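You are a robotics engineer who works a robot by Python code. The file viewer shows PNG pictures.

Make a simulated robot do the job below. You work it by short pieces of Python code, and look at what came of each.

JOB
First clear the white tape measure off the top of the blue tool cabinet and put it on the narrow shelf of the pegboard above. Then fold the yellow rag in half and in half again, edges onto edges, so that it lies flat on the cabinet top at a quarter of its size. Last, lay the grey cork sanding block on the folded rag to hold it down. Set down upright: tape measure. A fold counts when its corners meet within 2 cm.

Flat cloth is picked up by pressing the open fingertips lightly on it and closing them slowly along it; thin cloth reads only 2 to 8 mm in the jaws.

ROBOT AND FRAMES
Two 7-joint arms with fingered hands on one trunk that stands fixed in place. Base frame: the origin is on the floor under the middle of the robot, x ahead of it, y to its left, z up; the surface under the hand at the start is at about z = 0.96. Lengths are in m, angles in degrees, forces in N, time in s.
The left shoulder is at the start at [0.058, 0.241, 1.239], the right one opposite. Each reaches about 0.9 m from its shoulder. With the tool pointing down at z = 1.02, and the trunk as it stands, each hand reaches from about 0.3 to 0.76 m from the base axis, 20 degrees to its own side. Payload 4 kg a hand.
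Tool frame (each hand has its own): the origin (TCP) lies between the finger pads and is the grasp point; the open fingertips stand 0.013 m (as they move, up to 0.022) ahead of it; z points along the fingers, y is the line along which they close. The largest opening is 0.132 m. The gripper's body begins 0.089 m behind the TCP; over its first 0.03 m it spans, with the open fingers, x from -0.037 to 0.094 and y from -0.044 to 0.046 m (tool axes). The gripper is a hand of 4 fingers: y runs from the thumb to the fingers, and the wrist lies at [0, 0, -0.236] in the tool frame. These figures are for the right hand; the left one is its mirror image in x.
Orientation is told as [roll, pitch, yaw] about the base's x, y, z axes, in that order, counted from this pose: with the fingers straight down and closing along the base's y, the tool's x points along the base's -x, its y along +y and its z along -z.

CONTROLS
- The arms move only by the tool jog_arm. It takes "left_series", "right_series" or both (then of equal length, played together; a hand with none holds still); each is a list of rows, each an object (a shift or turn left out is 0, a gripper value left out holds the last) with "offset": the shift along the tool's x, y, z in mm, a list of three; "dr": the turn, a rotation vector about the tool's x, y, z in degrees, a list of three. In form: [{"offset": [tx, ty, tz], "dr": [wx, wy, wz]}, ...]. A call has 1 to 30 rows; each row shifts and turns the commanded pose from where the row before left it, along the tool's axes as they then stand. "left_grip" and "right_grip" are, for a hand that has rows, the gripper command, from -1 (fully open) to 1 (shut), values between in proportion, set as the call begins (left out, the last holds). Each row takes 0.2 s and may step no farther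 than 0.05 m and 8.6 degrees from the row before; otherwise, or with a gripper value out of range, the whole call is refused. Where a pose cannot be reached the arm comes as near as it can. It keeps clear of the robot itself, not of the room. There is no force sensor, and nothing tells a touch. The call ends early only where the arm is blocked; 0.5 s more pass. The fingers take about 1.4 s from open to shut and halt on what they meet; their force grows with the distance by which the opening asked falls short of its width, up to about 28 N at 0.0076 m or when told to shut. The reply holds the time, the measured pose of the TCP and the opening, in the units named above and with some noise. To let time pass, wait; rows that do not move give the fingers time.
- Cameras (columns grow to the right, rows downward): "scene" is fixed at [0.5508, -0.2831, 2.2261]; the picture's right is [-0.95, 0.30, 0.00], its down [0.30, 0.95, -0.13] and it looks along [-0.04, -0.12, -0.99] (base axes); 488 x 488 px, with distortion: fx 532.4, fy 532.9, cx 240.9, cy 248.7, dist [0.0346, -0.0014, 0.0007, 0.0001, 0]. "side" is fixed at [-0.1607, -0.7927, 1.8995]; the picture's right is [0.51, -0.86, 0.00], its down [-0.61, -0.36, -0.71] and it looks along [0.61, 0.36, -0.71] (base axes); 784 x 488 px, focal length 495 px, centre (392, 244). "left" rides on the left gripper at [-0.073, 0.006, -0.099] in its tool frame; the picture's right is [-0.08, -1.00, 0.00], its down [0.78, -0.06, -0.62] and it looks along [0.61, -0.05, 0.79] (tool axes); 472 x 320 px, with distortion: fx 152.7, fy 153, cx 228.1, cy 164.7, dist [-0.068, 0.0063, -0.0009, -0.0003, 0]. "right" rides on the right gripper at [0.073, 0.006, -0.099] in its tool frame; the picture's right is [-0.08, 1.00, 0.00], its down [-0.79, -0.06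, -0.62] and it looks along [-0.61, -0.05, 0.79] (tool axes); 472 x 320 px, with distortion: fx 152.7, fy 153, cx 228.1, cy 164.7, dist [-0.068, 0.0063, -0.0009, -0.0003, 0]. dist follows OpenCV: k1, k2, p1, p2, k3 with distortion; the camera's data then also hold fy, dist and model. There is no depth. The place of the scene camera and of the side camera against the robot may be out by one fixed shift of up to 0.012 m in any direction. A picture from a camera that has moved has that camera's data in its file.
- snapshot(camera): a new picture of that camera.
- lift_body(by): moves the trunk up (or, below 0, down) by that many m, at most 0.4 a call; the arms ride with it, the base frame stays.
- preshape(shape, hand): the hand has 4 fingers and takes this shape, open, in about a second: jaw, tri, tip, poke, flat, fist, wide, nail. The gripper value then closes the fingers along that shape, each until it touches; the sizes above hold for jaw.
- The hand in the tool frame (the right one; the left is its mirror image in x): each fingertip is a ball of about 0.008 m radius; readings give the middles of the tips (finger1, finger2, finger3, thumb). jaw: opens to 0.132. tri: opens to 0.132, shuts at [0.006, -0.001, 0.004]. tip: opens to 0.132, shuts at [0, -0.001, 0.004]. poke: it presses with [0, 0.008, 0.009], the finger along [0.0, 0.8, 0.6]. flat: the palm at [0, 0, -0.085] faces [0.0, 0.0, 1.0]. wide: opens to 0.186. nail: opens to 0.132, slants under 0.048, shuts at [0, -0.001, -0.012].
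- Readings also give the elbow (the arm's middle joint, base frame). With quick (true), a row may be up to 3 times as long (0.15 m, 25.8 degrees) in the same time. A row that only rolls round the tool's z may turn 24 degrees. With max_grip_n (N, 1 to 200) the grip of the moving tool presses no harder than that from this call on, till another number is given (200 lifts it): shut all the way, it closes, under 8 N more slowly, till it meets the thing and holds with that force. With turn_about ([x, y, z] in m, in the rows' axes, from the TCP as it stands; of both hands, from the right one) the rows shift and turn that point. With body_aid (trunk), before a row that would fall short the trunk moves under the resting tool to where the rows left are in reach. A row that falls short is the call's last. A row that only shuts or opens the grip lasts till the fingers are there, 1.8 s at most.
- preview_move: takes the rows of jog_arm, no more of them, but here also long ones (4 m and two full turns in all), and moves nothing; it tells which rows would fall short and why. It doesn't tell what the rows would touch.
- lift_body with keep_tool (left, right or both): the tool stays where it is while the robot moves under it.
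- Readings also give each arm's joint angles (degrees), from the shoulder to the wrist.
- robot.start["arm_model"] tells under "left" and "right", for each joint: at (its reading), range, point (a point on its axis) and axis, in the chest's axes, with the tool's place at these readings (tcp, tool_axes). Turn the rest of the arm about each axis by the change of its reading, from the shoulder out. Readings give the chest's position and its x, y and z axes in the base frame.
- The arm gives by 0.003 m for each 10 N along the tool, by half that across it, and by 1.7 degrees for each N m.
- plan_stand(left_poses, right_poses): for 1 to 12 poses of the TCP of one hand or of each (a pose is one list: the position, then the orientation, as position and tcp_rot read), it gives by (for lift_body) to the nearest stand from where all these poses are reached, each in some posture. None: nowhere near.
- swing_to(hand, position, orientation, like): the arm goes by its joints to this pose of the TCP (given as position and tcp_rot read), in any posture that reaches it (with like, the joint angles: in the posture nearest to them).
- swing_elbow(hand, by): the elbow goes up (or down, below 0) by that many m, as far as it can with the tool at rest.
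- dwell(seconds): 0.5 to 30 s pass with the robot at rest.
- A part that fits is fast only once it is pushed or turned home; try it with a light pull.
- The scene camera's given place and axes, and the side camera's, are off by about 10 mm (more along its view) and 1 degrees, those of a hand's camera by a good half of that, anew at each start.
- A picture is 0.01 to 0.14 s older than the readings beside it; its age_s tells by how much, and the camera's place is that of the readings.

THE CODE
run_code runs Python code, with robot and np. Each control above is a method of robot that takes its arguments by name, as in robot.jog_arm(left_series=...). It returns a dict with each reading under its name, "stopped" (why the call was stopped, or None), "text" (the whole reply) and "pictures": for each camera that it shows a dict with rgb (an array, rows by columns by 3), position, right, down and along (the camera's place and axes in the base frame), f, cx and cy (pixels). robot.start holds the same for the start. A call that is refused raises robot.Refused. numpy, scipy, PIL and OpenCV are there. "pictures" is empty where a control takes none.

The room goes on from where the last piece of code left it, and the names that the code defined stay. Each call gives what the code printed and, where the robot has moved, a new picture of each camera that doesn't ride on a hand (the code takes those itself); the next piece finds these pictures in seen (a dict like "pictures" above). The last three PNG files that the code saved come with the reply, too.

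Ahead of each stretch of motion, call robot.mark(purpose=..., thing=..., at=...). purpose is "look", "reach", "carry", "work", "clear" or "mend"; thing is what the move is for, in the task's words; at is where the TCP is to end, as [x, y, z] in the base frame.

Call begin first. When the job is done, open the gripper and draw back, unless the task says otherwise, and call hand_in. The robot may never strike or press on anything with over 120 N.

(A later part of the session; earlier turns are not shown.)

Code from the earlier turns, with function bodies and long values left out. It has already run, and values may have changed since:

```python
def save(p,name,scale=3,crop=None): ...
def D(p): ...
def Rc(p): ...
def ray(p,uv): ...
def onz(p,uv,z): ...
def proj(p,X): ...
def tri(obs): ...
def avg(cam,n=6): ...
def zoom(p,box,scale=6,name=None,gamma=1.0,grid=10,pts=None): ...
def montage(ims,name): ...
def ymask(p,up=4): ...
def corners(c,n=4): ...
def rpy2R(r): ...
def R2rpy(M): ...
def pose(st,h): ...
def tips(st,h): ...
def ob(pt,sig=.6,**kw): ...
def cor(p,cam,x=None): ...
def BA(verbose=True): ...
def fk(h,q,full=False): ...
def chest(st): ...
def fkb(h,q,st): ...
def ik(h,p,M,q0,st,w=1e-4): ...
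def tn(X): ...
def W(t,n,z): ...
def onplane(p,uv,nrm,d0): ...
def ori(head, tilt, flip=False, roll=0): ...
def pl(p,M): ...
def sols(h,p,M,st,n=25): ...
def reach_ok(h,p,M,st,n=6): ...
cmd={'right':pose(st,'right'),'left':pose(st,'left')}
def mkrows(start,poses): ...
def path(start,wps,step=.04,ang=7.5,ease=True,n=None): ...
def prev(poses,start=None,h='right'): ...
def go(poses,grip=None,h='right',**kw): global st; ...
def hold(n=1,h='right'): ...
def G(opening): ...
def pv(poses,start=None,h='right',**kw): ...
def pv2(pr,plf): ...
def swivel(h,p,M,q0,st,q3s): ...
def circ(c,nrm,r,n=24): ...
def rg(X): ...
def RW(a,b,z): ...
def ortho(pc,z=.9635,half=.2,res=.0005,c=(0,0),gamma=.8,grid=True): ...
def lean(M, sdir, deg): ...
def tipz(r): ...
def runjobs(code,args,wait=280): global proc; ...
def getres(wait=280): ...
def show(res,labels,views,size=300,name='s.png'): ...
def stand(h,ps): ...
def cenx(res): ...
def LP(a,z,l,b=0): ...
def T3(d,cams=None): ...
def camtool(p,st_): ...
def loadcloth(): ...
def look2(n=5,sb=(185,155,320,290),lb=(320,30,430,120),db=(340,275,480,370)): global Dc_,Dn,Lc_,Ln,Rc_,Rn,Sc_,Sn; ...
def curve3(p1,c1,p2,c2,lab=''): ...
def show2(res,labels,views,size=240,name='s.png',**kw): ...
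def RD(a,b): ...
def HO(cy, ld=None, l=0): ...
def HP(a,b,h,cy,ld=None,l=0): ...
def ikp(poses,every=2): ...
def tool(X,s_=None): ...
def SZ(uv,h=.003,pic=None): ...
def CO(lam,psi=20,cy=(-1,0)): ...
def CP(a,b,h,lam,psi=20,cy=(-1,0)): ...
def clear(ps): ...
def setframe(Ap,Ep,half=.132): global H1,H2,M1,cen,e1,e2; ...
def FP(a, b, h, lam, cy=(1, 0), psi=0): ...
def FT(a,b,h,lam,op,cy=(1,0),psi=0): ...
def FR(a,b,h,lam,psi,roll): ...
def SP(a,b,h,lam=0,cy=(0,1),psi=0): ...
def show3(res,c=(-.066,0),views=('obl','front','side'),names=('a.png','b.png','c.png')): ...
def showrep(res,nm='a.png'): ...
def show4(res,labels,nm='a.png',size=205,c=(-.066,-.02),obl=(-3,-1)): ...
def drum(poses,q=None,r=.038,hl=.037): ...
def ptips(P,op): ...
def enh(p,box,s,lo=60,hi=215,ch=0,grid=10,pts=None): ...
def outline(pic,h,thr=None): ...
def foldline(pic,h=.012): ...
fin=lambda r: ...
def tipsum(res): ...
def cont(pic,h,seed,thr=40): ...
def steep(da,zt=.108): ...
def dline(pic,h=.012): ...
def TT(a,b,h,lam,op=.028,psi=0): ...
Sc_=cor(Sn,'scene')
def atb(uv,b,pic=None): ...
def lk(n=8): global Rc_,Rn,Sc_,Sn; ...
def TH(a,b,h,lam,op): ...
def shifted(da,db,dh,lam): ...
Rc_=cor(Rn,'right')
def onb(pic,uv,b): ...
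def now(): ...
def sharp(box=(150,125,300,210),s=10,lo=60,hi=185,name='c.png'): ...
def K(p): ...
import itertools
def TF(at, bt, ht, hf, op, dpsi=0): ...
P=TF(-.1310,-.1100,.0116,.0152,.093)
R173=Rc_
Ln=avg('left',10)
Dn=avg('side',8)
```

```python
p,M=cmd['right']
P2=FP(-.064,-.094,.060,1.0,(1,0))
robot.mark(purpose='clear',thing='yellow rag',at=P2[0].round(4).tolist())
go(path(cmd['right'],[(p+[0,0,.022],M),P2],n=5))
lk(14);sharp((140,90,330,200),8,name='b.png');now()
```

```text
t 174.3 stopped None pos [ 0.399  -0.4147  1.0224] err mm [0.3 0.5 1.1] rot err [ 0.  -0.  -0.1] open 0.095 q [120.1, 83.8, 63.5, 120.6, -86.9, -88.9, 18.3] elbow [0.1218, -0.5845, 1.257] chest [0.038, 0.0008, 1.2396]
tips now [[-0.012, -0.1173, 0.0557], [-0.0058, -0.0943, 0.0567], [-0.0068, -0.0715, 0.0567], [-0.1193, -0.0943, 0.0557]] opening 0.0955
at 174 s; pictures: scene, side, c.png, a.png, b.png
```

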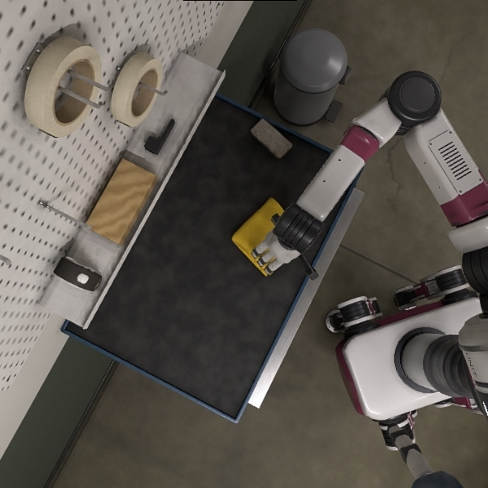

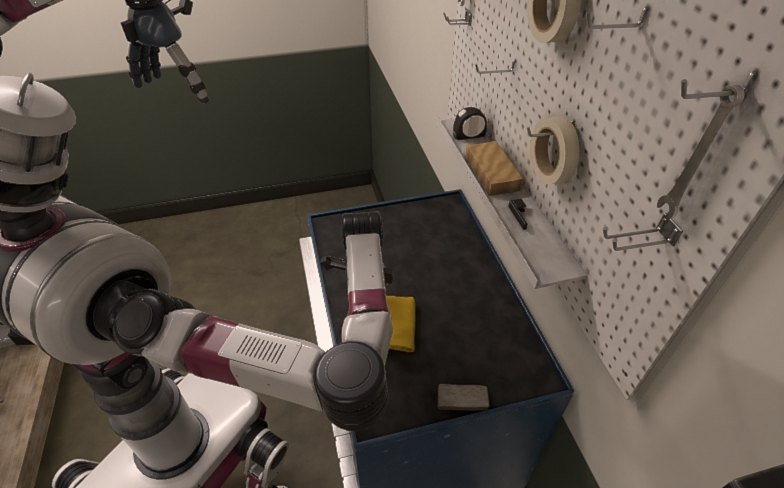

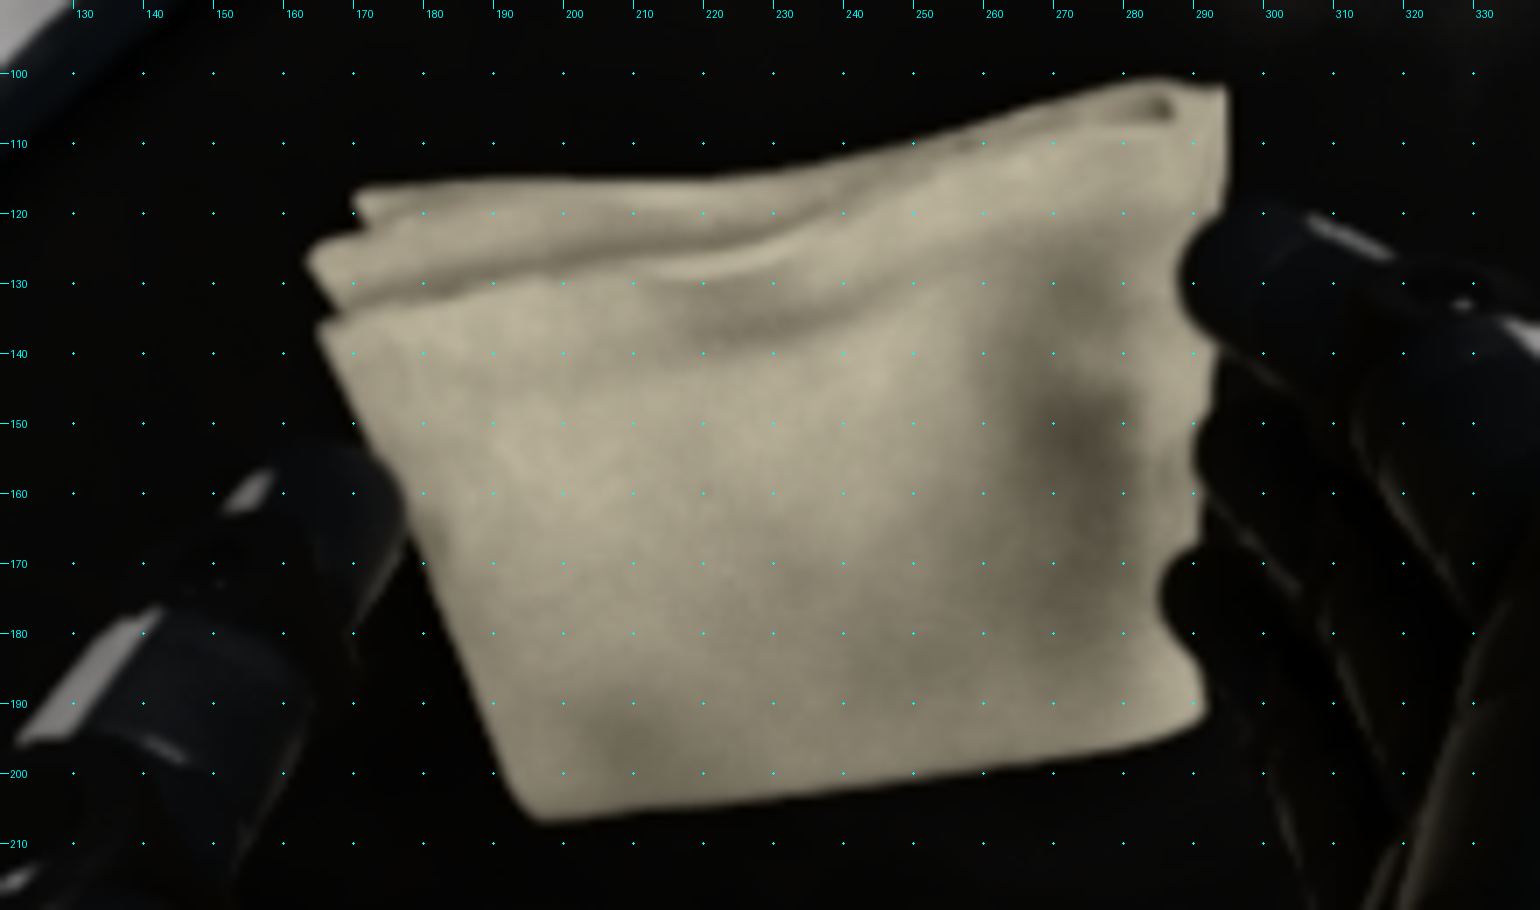

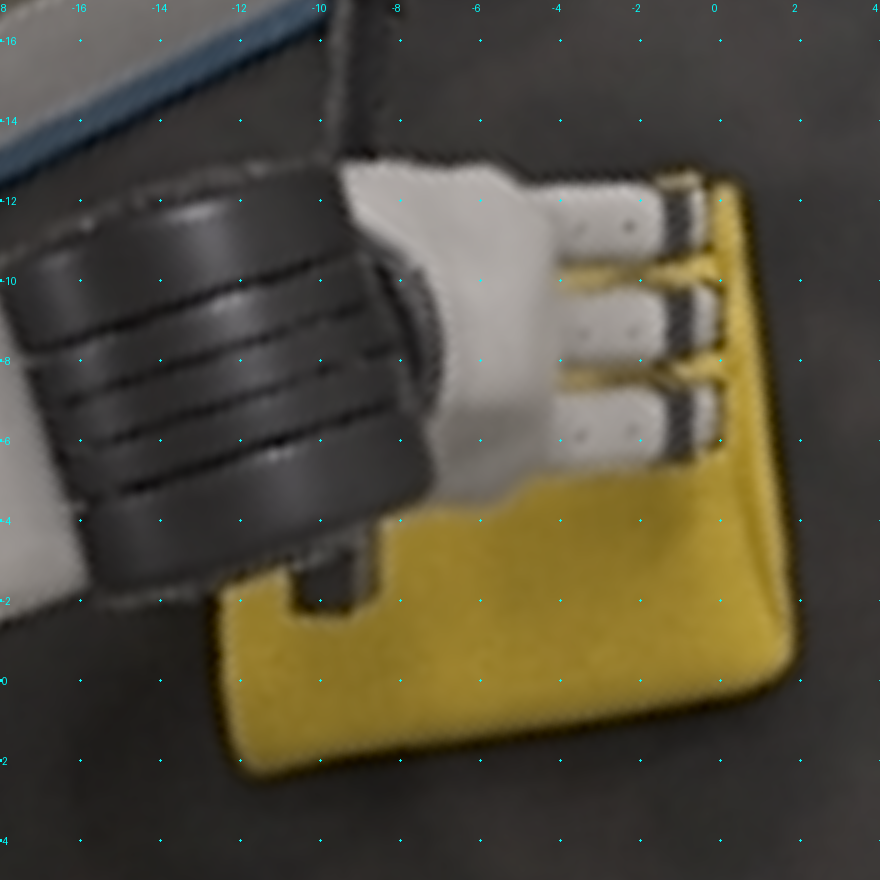

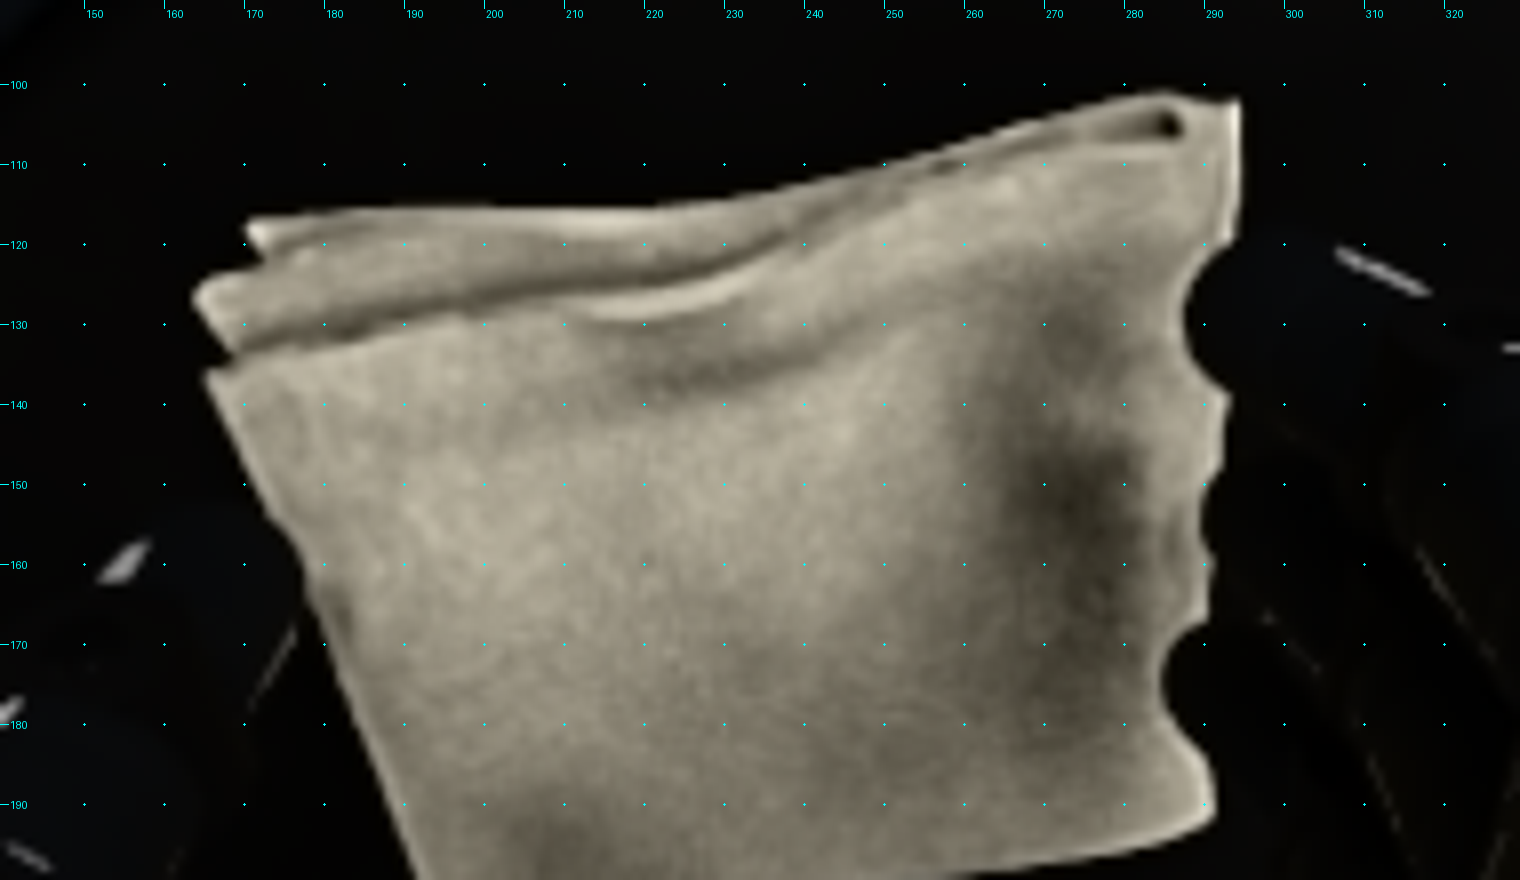

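```python
R174=Rc_;S174=Sc_
KK=dict(B=((170.7,117.3),.006),C=((163.8,125.5),.010),A=((163.8,125.5),.002),E=((165.2,135.8),.014),F1=((294,103),.004),F2=((290,105),.012))
XK={k:SZ(u,h,Rc_) for k,(u,h) in KK.items()}
for k,v in XK.items():print(k,v)
for a_,b_ in itertools.combinations('ABCE',2):print(a_,b_,np.linalg.norm(XK[a_]-XK[b_]).round(4),np.linalg.norm((XK[a_]-XK[b_])[:2]).round(4))
for h in (.014,.018,.022,.026):print('E',SZ((165.2,135.8),h,Rc_))
T3(dict(B=[(181,154.5),(170.7,117.3)],E=[(176,176),(165.2,135.8)]),cams=(R173,R174))
Rn=avg('right',30);sharp((155,105,205,150),24,60,200)
Ln=avg('left',14);Lc_=cor(Ln,'left');enh(Ln,(322,55,387,125),15,lo=50,hi=215).save('b.png')
```

```text
B [-0.1244 -0.1154  0.006 ]
C [-0.1326 -0.1089  0.01  ]
A [-0.1362 -0.1058  0.002 ]
E [-0.133  -0.0991  0.014 ]
F1 [ 0.0021 -0.1195  0.004 ]
F2 [-0.005  -0.1203  0.012 ]
A B 0.0157 0.0152
A C 0.0093 0.0048
A E 0.0141 0.0074
B C 0.0112 0.0105
B E 0.0201 0.0184
C E 0.0106 0.0098
E [-0.133  -0.0991  0.014 ]
E [-0.1311 -0.101   0.018 ]
E [-0.1293 -0.1029  0.022 ]
E [-0.1274 -0.1048  0.026 ]
B [-0.1181 -0.1197  0.0172] [[-2.3, 0.9], [1.9, -0.6]]
E [-0.1247 -0.1055  0.0263] [[-2.8, 1.1], [2.4, -0.7]]
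at 174 s; pictures: c.png, b.png
```

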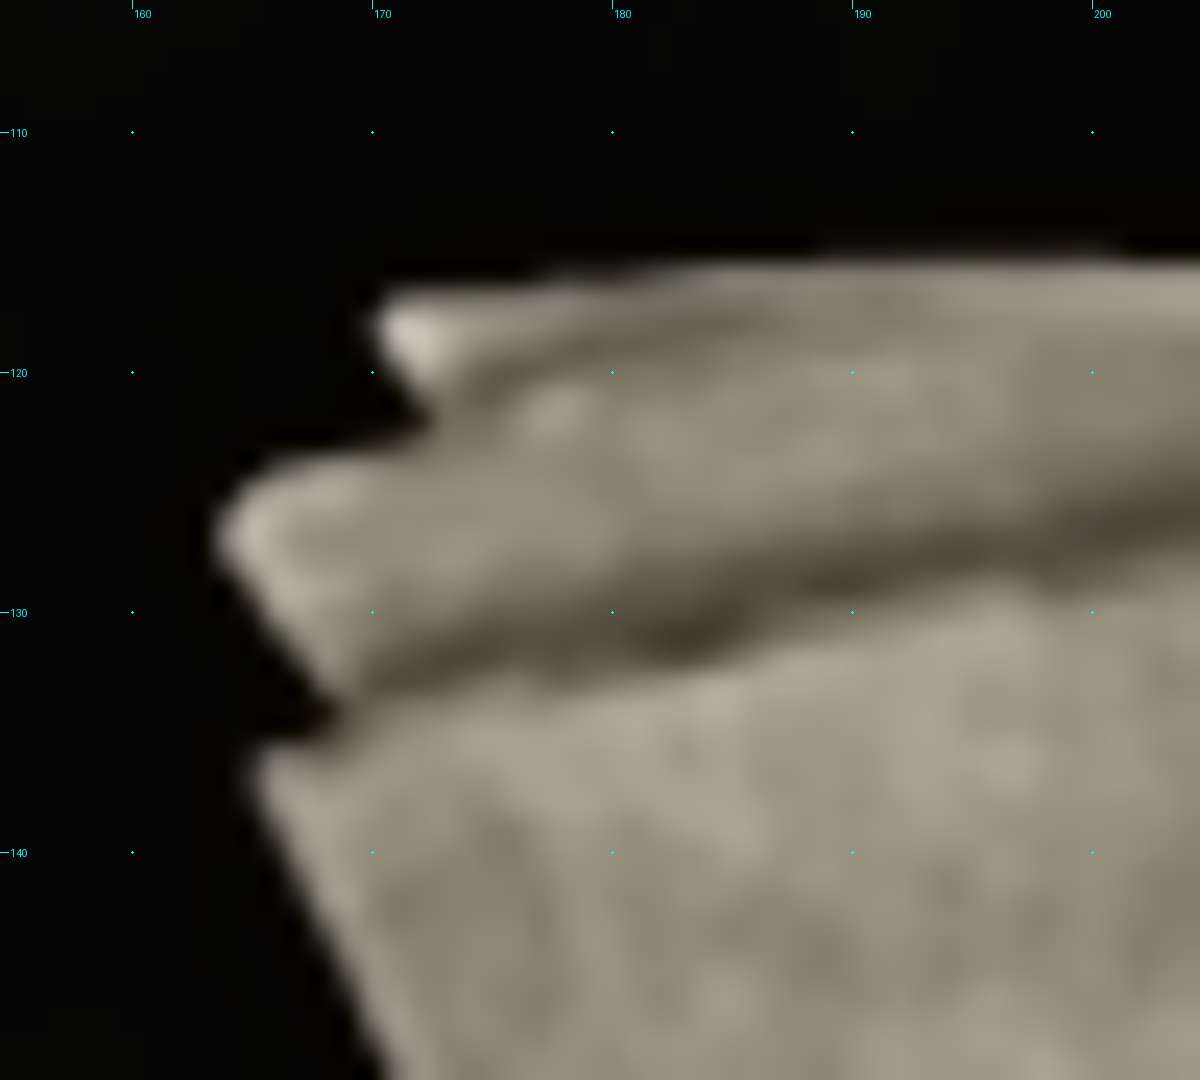

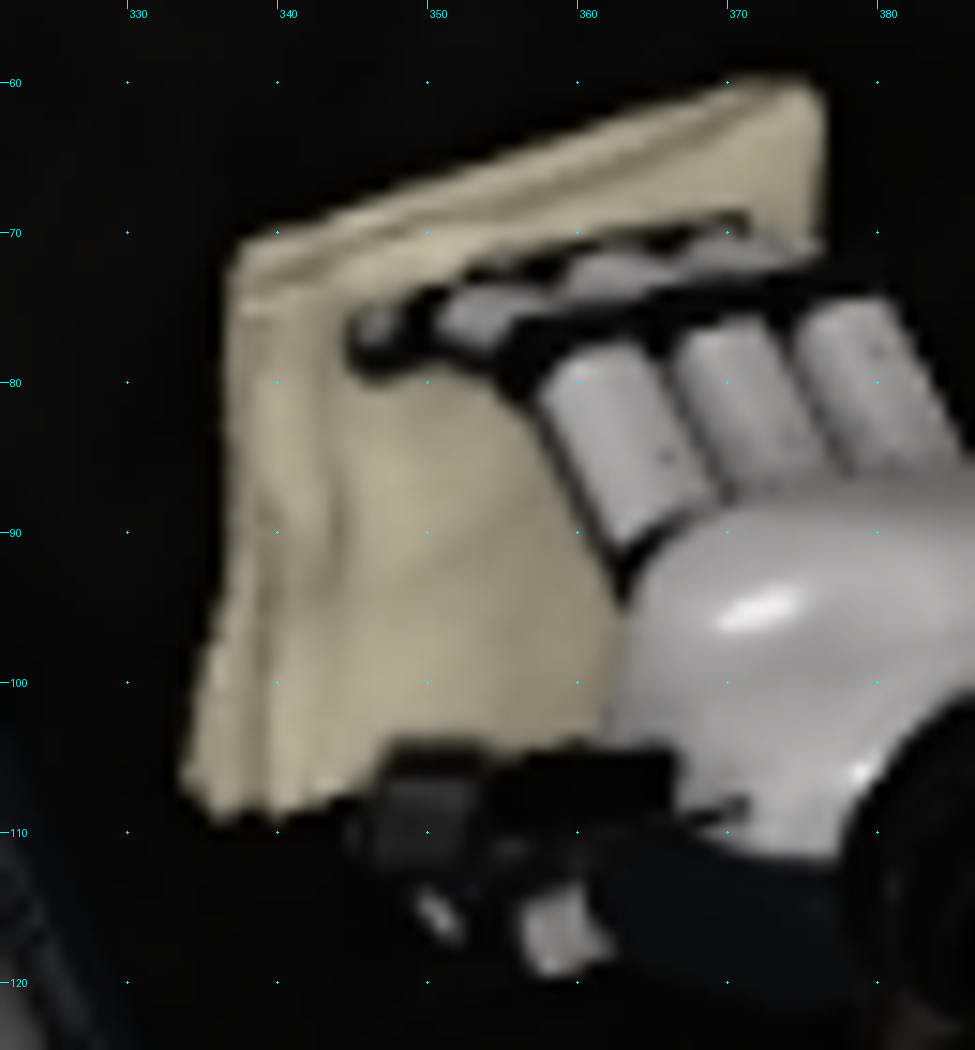

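```python
Pa=TF(-.113,-.1145,.031,.0405,.060)
print(ptips(Pa,.060));print(pv([Pa]))
robot.mark(purpose='mend',thing='yellow rag',at=TF(-.113,-.1145,.0118,.0212,.060)[0].round(4).tolist())
go(path(cmd['right'],[Pa],n=5),grip=G(.060))
lk(14);sharp((140,105,300,200),9,name='b.png');now()
```

```text
[[-0.0366 -0.1375  0.0405]
 [-0.0366 -0.1145  0.0405]
 [-0.0366 -0.0915  0.0405]
 [-0.112  -0.1145  0.0311]]
every row is in reach
t 175.8 stopped None pos [ 0.3824 -0.4005  1.0008] err mm [ 0.4 -1.4 -0.8] rot err [-0.2 -0.  -0. ] open 0.0628 q [119.1, 90.2, 62.1, 129.2, -93.3, -82.6, 21.4] elbow [0.0866, -0.5856, 1.238] chest [0.0382, -0.0005, 1.2394]
tips now [[-0.0368, -0.138, 0.0407], [-0.036, -0.1146, 0.0407], [-0.0371, -0.0918, 0.0407], [-0.1157, -0.1152, 0.0307]] opening 0.0623
at 176 s; pictures: scene, side, c.png, a.png, b.png
```

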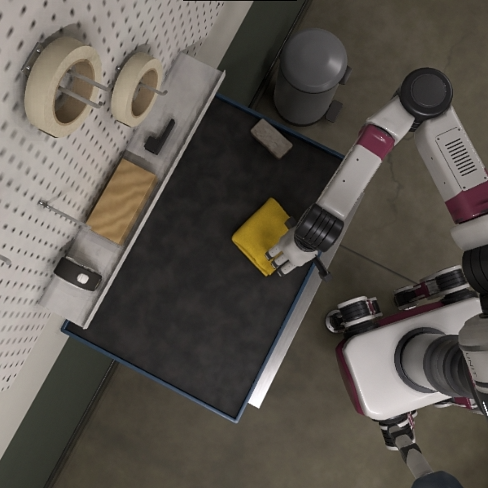

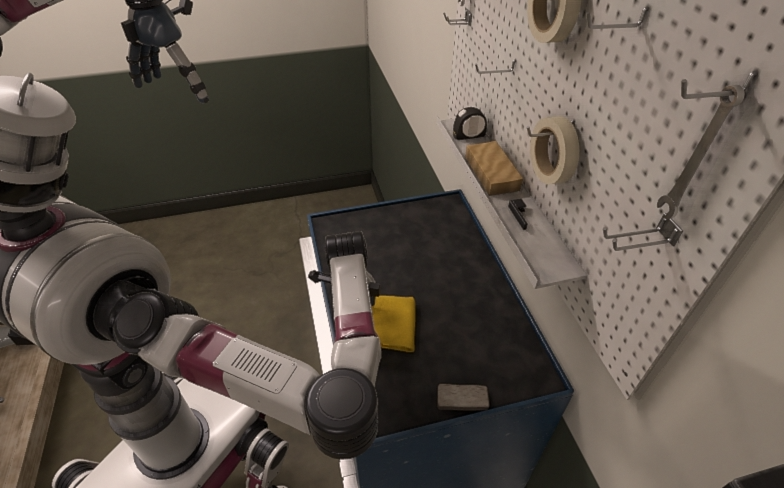

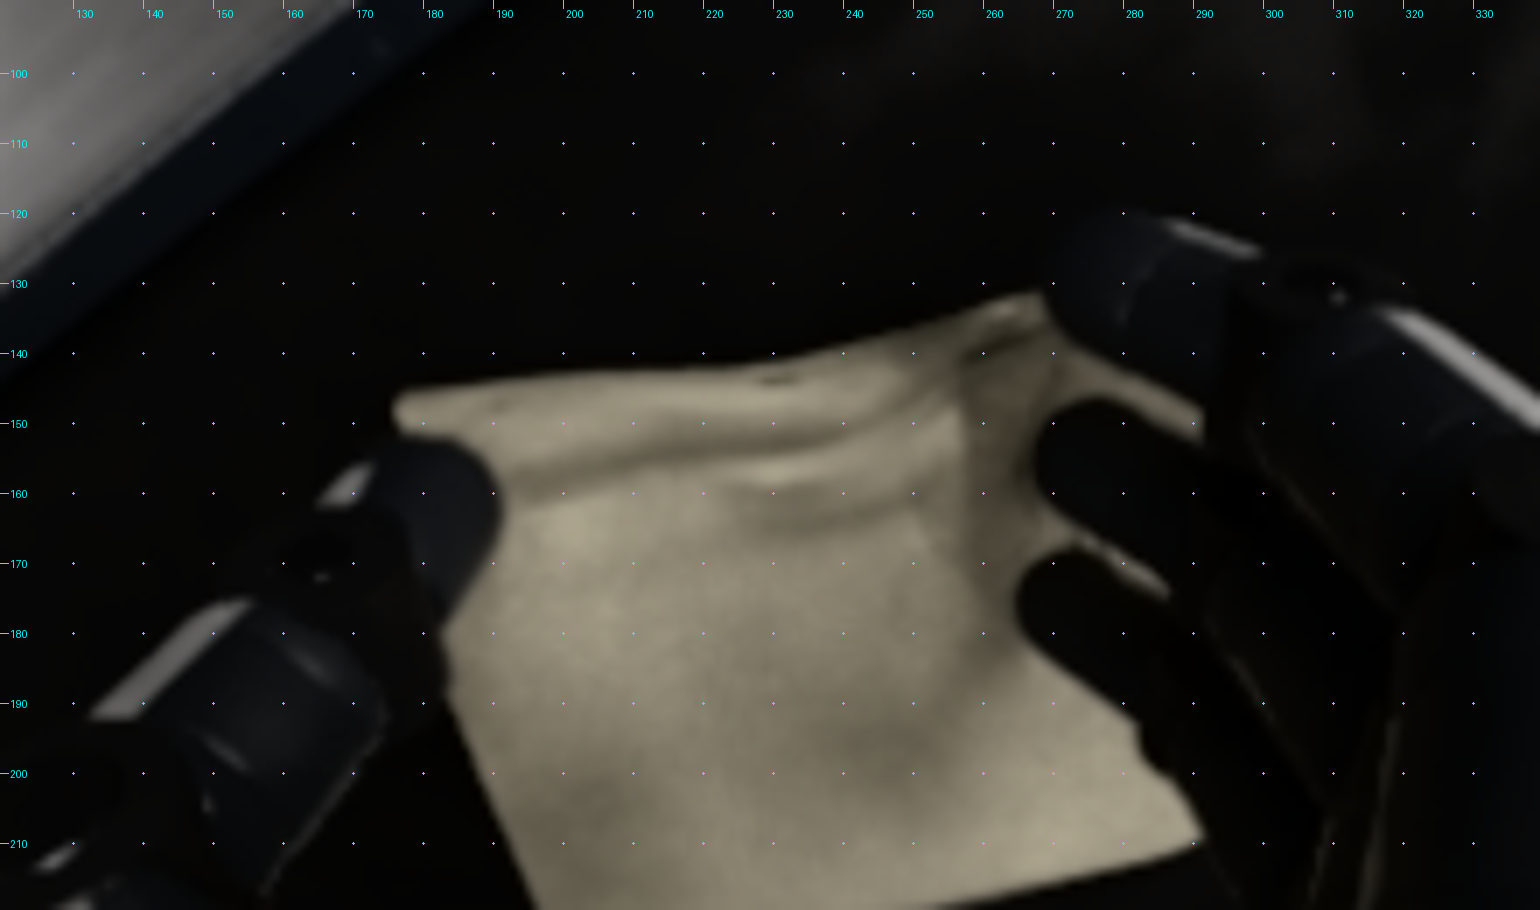

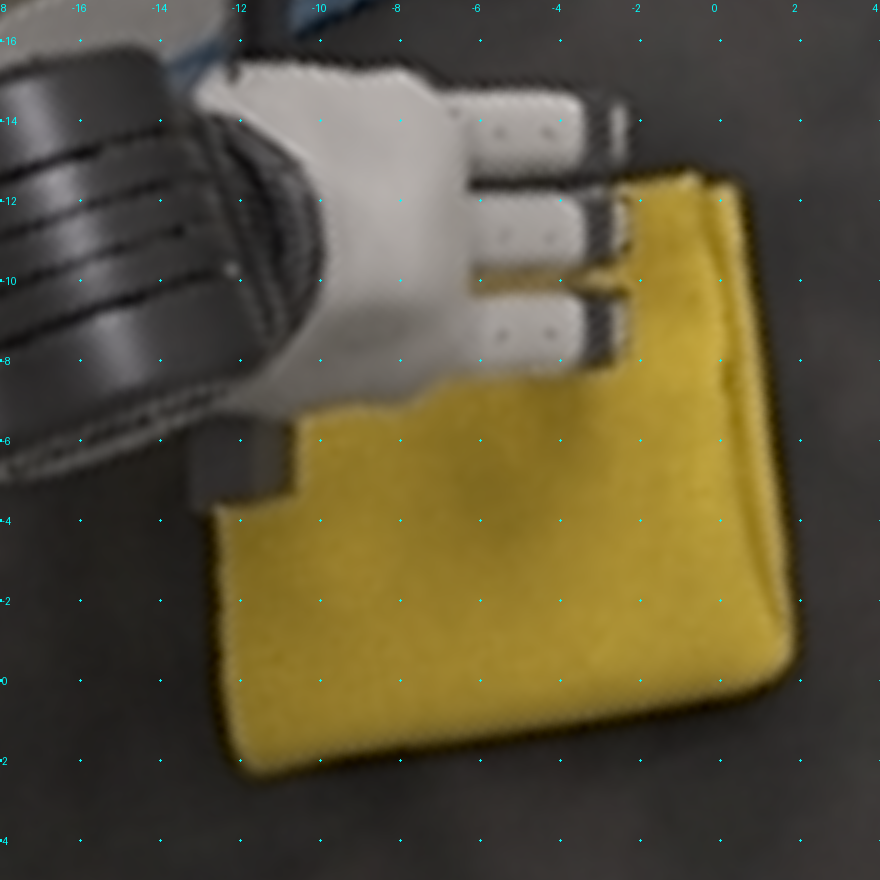

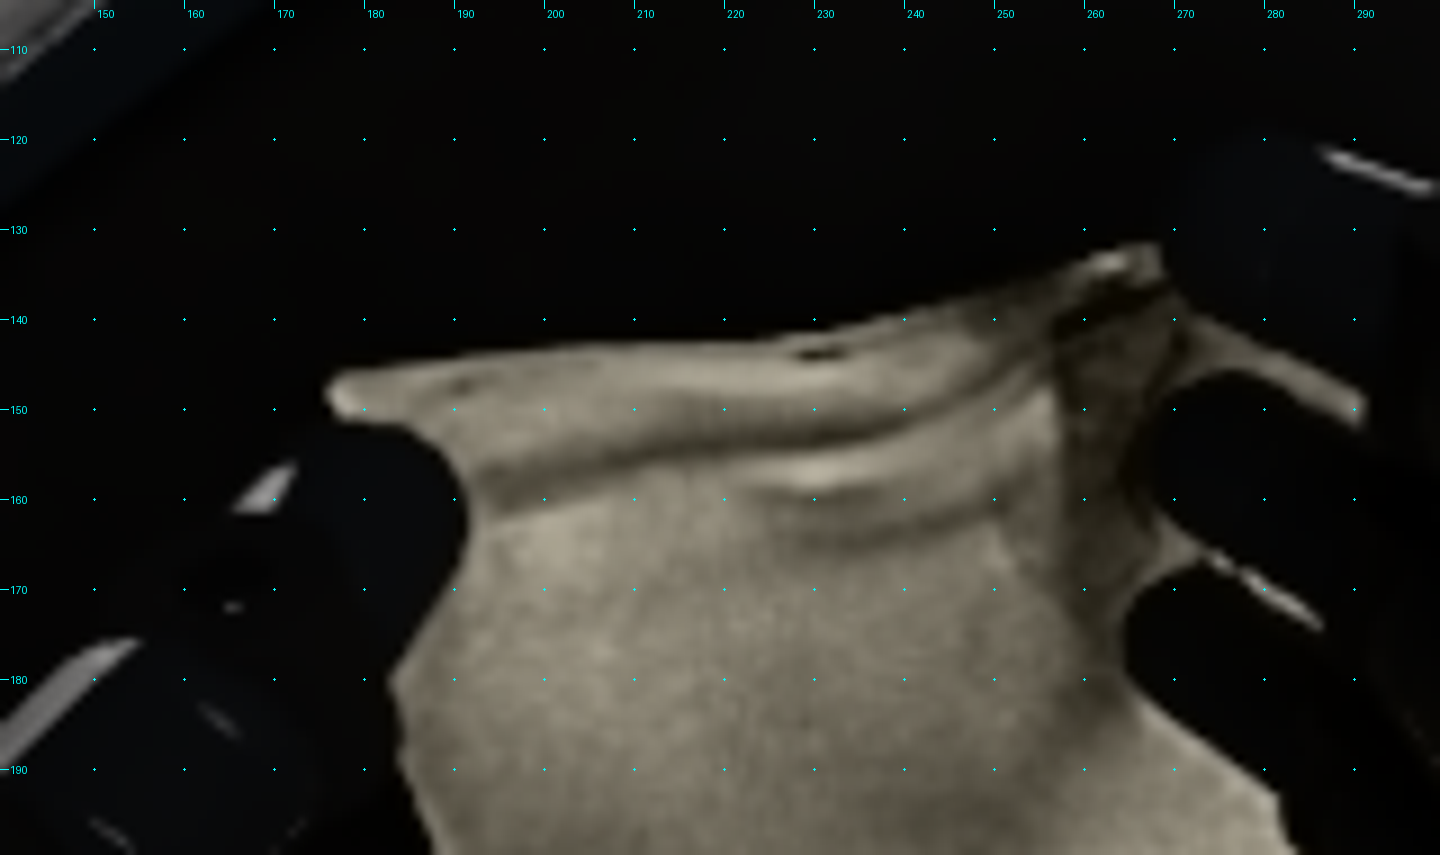

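```python
R176=Rc_
print('B',SZ((176.7,147.2),.006,Rc_),'edge',[SZ(u,.006,Rc_).tolist() for u in [(190,145.5),(205,144.5)]])
T3(dict(B=[(170.7,117.6),(176.7,147.2)]),cams=(R174,R176))
for h in (.012,.014,.017,.02):
    print(h,'176',[SZ(u,h,R176)[:2].tolist() for u in [(194,161),(210,156),(230,156.5)]],'174',[SZ(u,h,R174)[:2].tolist() for u in [(181,132),(197,128),(218,127)]])
now()
```

```text
B [-0.1225 -0.1153  0.006 ] edge [[-0.1096, -0.1151, 0.006], [-0.0951, -0.114, 0.006]]
B [-0.1222 -0.1169  0.0099] [[0.6, -0.5], [-0.6, 0.6]]
0.012 176 [[-0.1085, -0.1005], [-0.092, -0.1038], [-0.0721, -0.0997]] 174 [[-0.1159, -0.1009], [-0.0983, -0.1038], [-0.0766, -0.103]]
0.014 176 [[-0.1082, -0.1019], [-0.0919, -0.1051], [-0.0723, -0.1012]] 174 [[-0.1152, -0.1018], [-0.0978, -0.1047], [-0.0764, -0.1039]]
0.017 176 [[-0.1076, -0.104], [-0.0917, -0.1071], [-0.0726, -0.1033]] 174 [[-0.1142, -0.1032], [-0.0971, -0.106], [-0.0762, -0.1052]]
0.02 176 [[-0.1071, -0.1061], [-0.0916, -0.1091], [-0.073, -0.1054]] 174 [[-0.1131, -0.1046], [-0.0965, -0.1073], [-0.0759, -0.1066]]
tips now [[-0.0368, -0.138, 0.0407], [-0.036, -0.1146, 0.0407], [-0.0371, -0.0918, 0.0407], [-0.1157, -0.1152, 0.0307]] opening 0.0623
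at 176 s; pictures: scene, side
```

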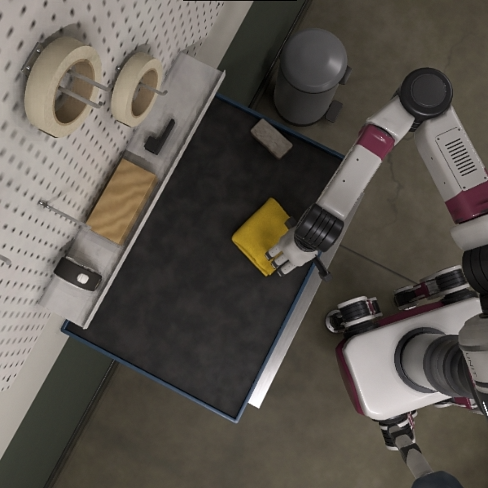

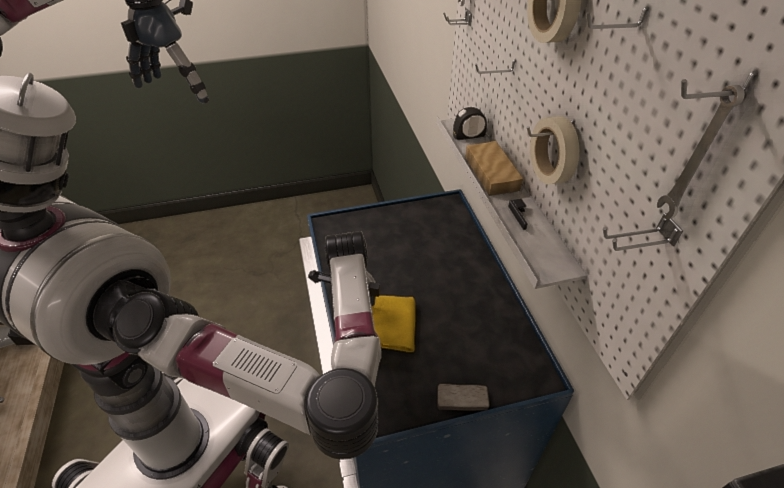

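```python
Pb=TF(-.1115,-.1130,.0120,.0212,.060)
go(path(cmd['right'],[Pb],n=3,ease=False))
lk(14);sharp((140,115,300,205),9,name='b.png');now()
```

```text
t 176.9 stopped None pos [ 0.3822 -0.4     0.9833] err mm [-1.7  0.1  0.9] rot err [-0.2  0.   0.1] open 0.0599 q [117.5, 89.9, 60.2, 128.8, -95.4, -79.9, 21.4] elbow [0.0904, -0.5812, 1.239] chest [0.038, -0.0002, 1.2394]
tips now [[-0.0352, -0.1364, 0.0217], [-0.0353, -0.1134, 0.0217], [-0.0355, -0.0903, 0.0217], [-0.1131, -0.1133, 0.0127]] opening 0.0603
at 177 s; pictures: scene, side, c.png, a.png, b.png
```

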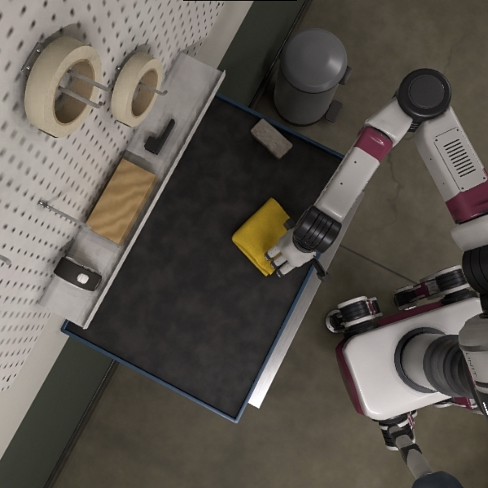

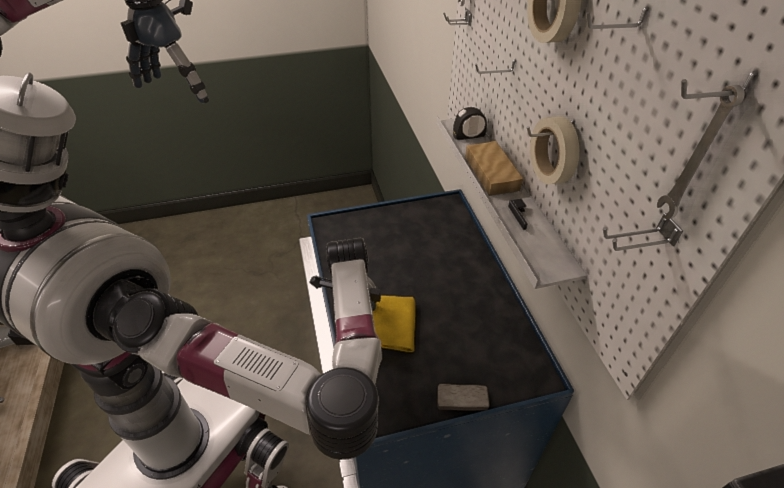

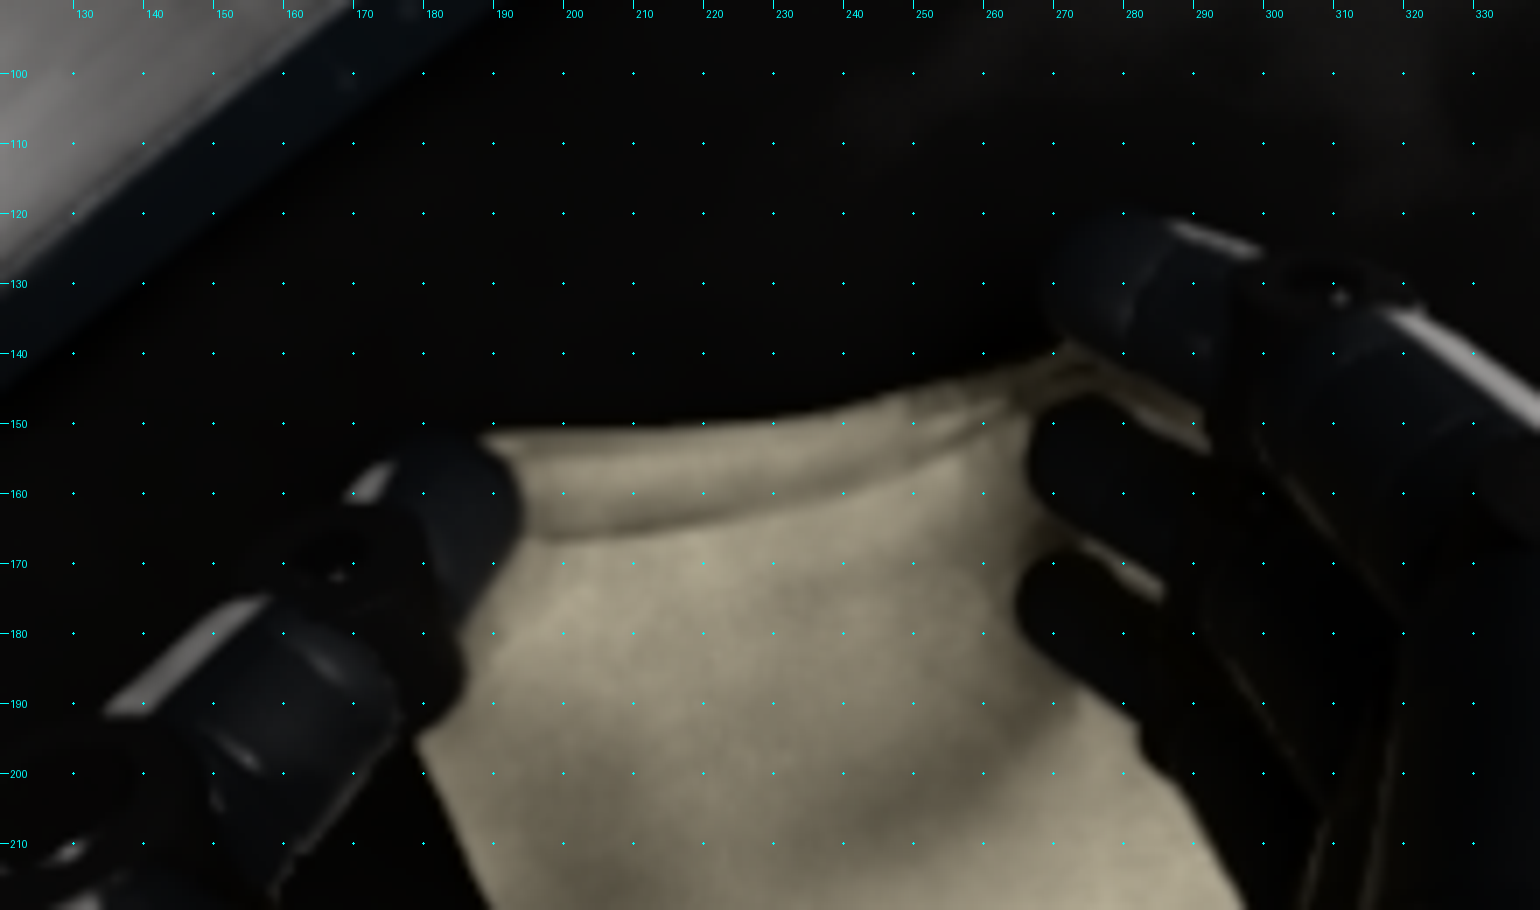

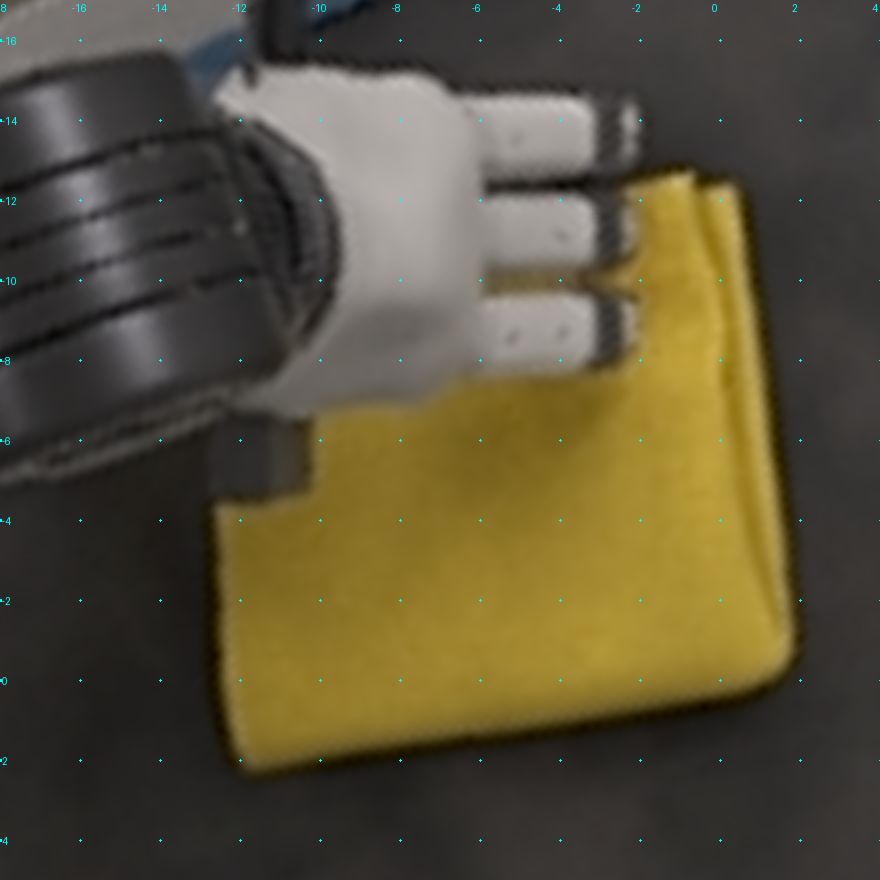

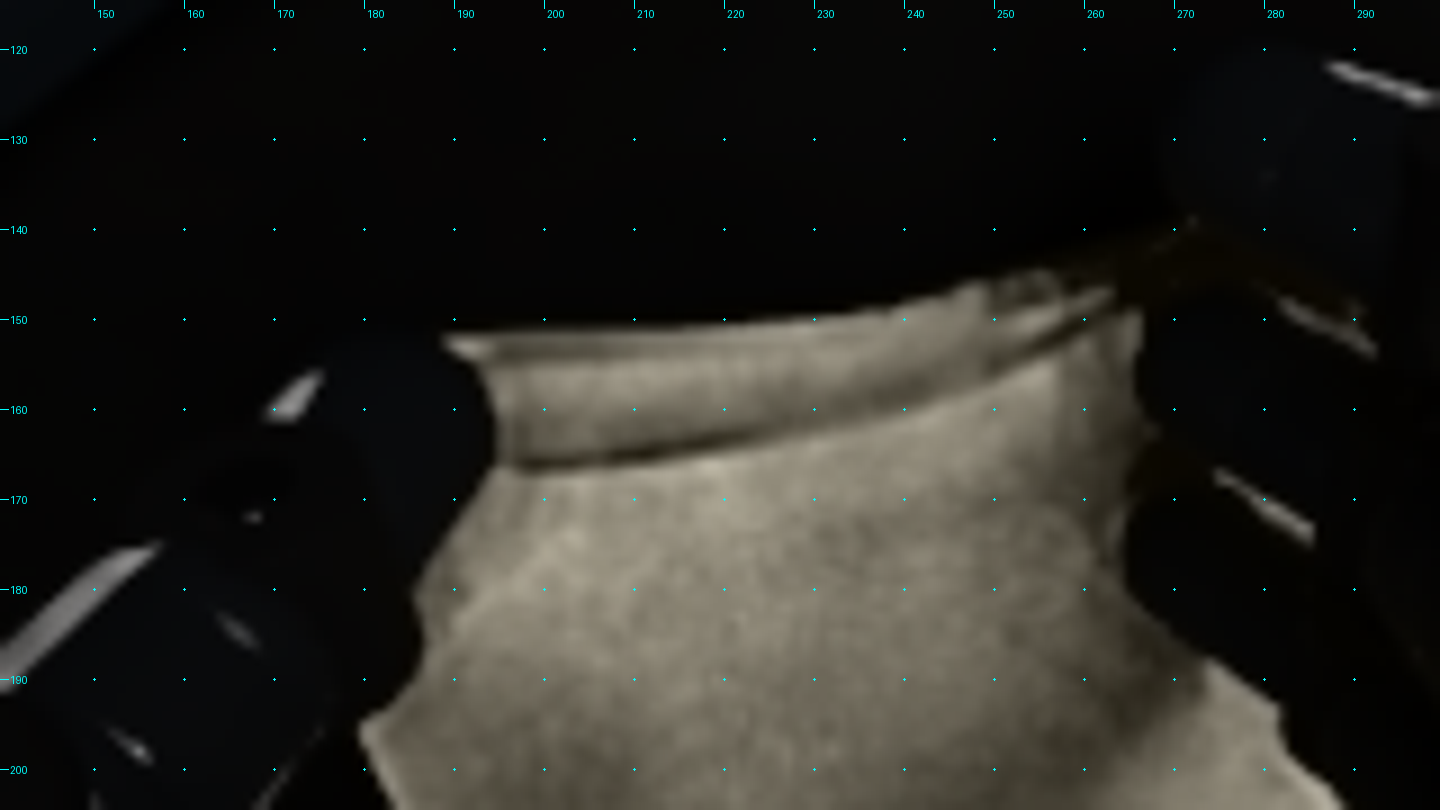

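```python
R177=Rc_;S177=Sc_
print('outer edge',[SZ(u,.013,Rc_)[:2].tolist() for u in [(197,167),(210,166),(230,162.5)]],'open edge',[SZ(u,.015,Rc_)[:2].tolist() for u in [(180,196),(189,217)]])
P=TF(-.1115,-.1130,.0120,.0197,.067)
robot.mark(purpose='mend',thing='yellow rag',at=P[0].round(4).tolist())
go(path(cmd['right'],[P],n=1,ease=False),grip=G(.067))
lk(14);sharp((140,115,300,205),9,name='b.png');now()
```

```text
outer edge [[-0.104, -0.1056], [-0.0926, -0.1047], [-0.0745, -0.1055]] open edge [[-0.1273, -0.0742], [-0.127, -0.0371]]
t 177.6 stopped None pos [ 0.3865 -0.399   0.9834] err mm [-1.  -0.1  1.7] rot err [-0.3  0.1 -0.1] open 0.0652 q [117.4, 87.7, 59.9, 127.5, -94.3, -80.5, 22.0] elbow [0.1035, -0.5853, 1.2408] chest [0.038, -0.0001, 1.2394]
tips now [[-0.0279, -0.1362, 0.0197], [-0.0281, -0.1131, 0.0197], [-0.0282, -0.09, 0.0197], [-0.1109, -0.1137, 0.0137]] opening 0.0651
at 178 s; pictures: scene, side, c.png, a.png, b.png
```

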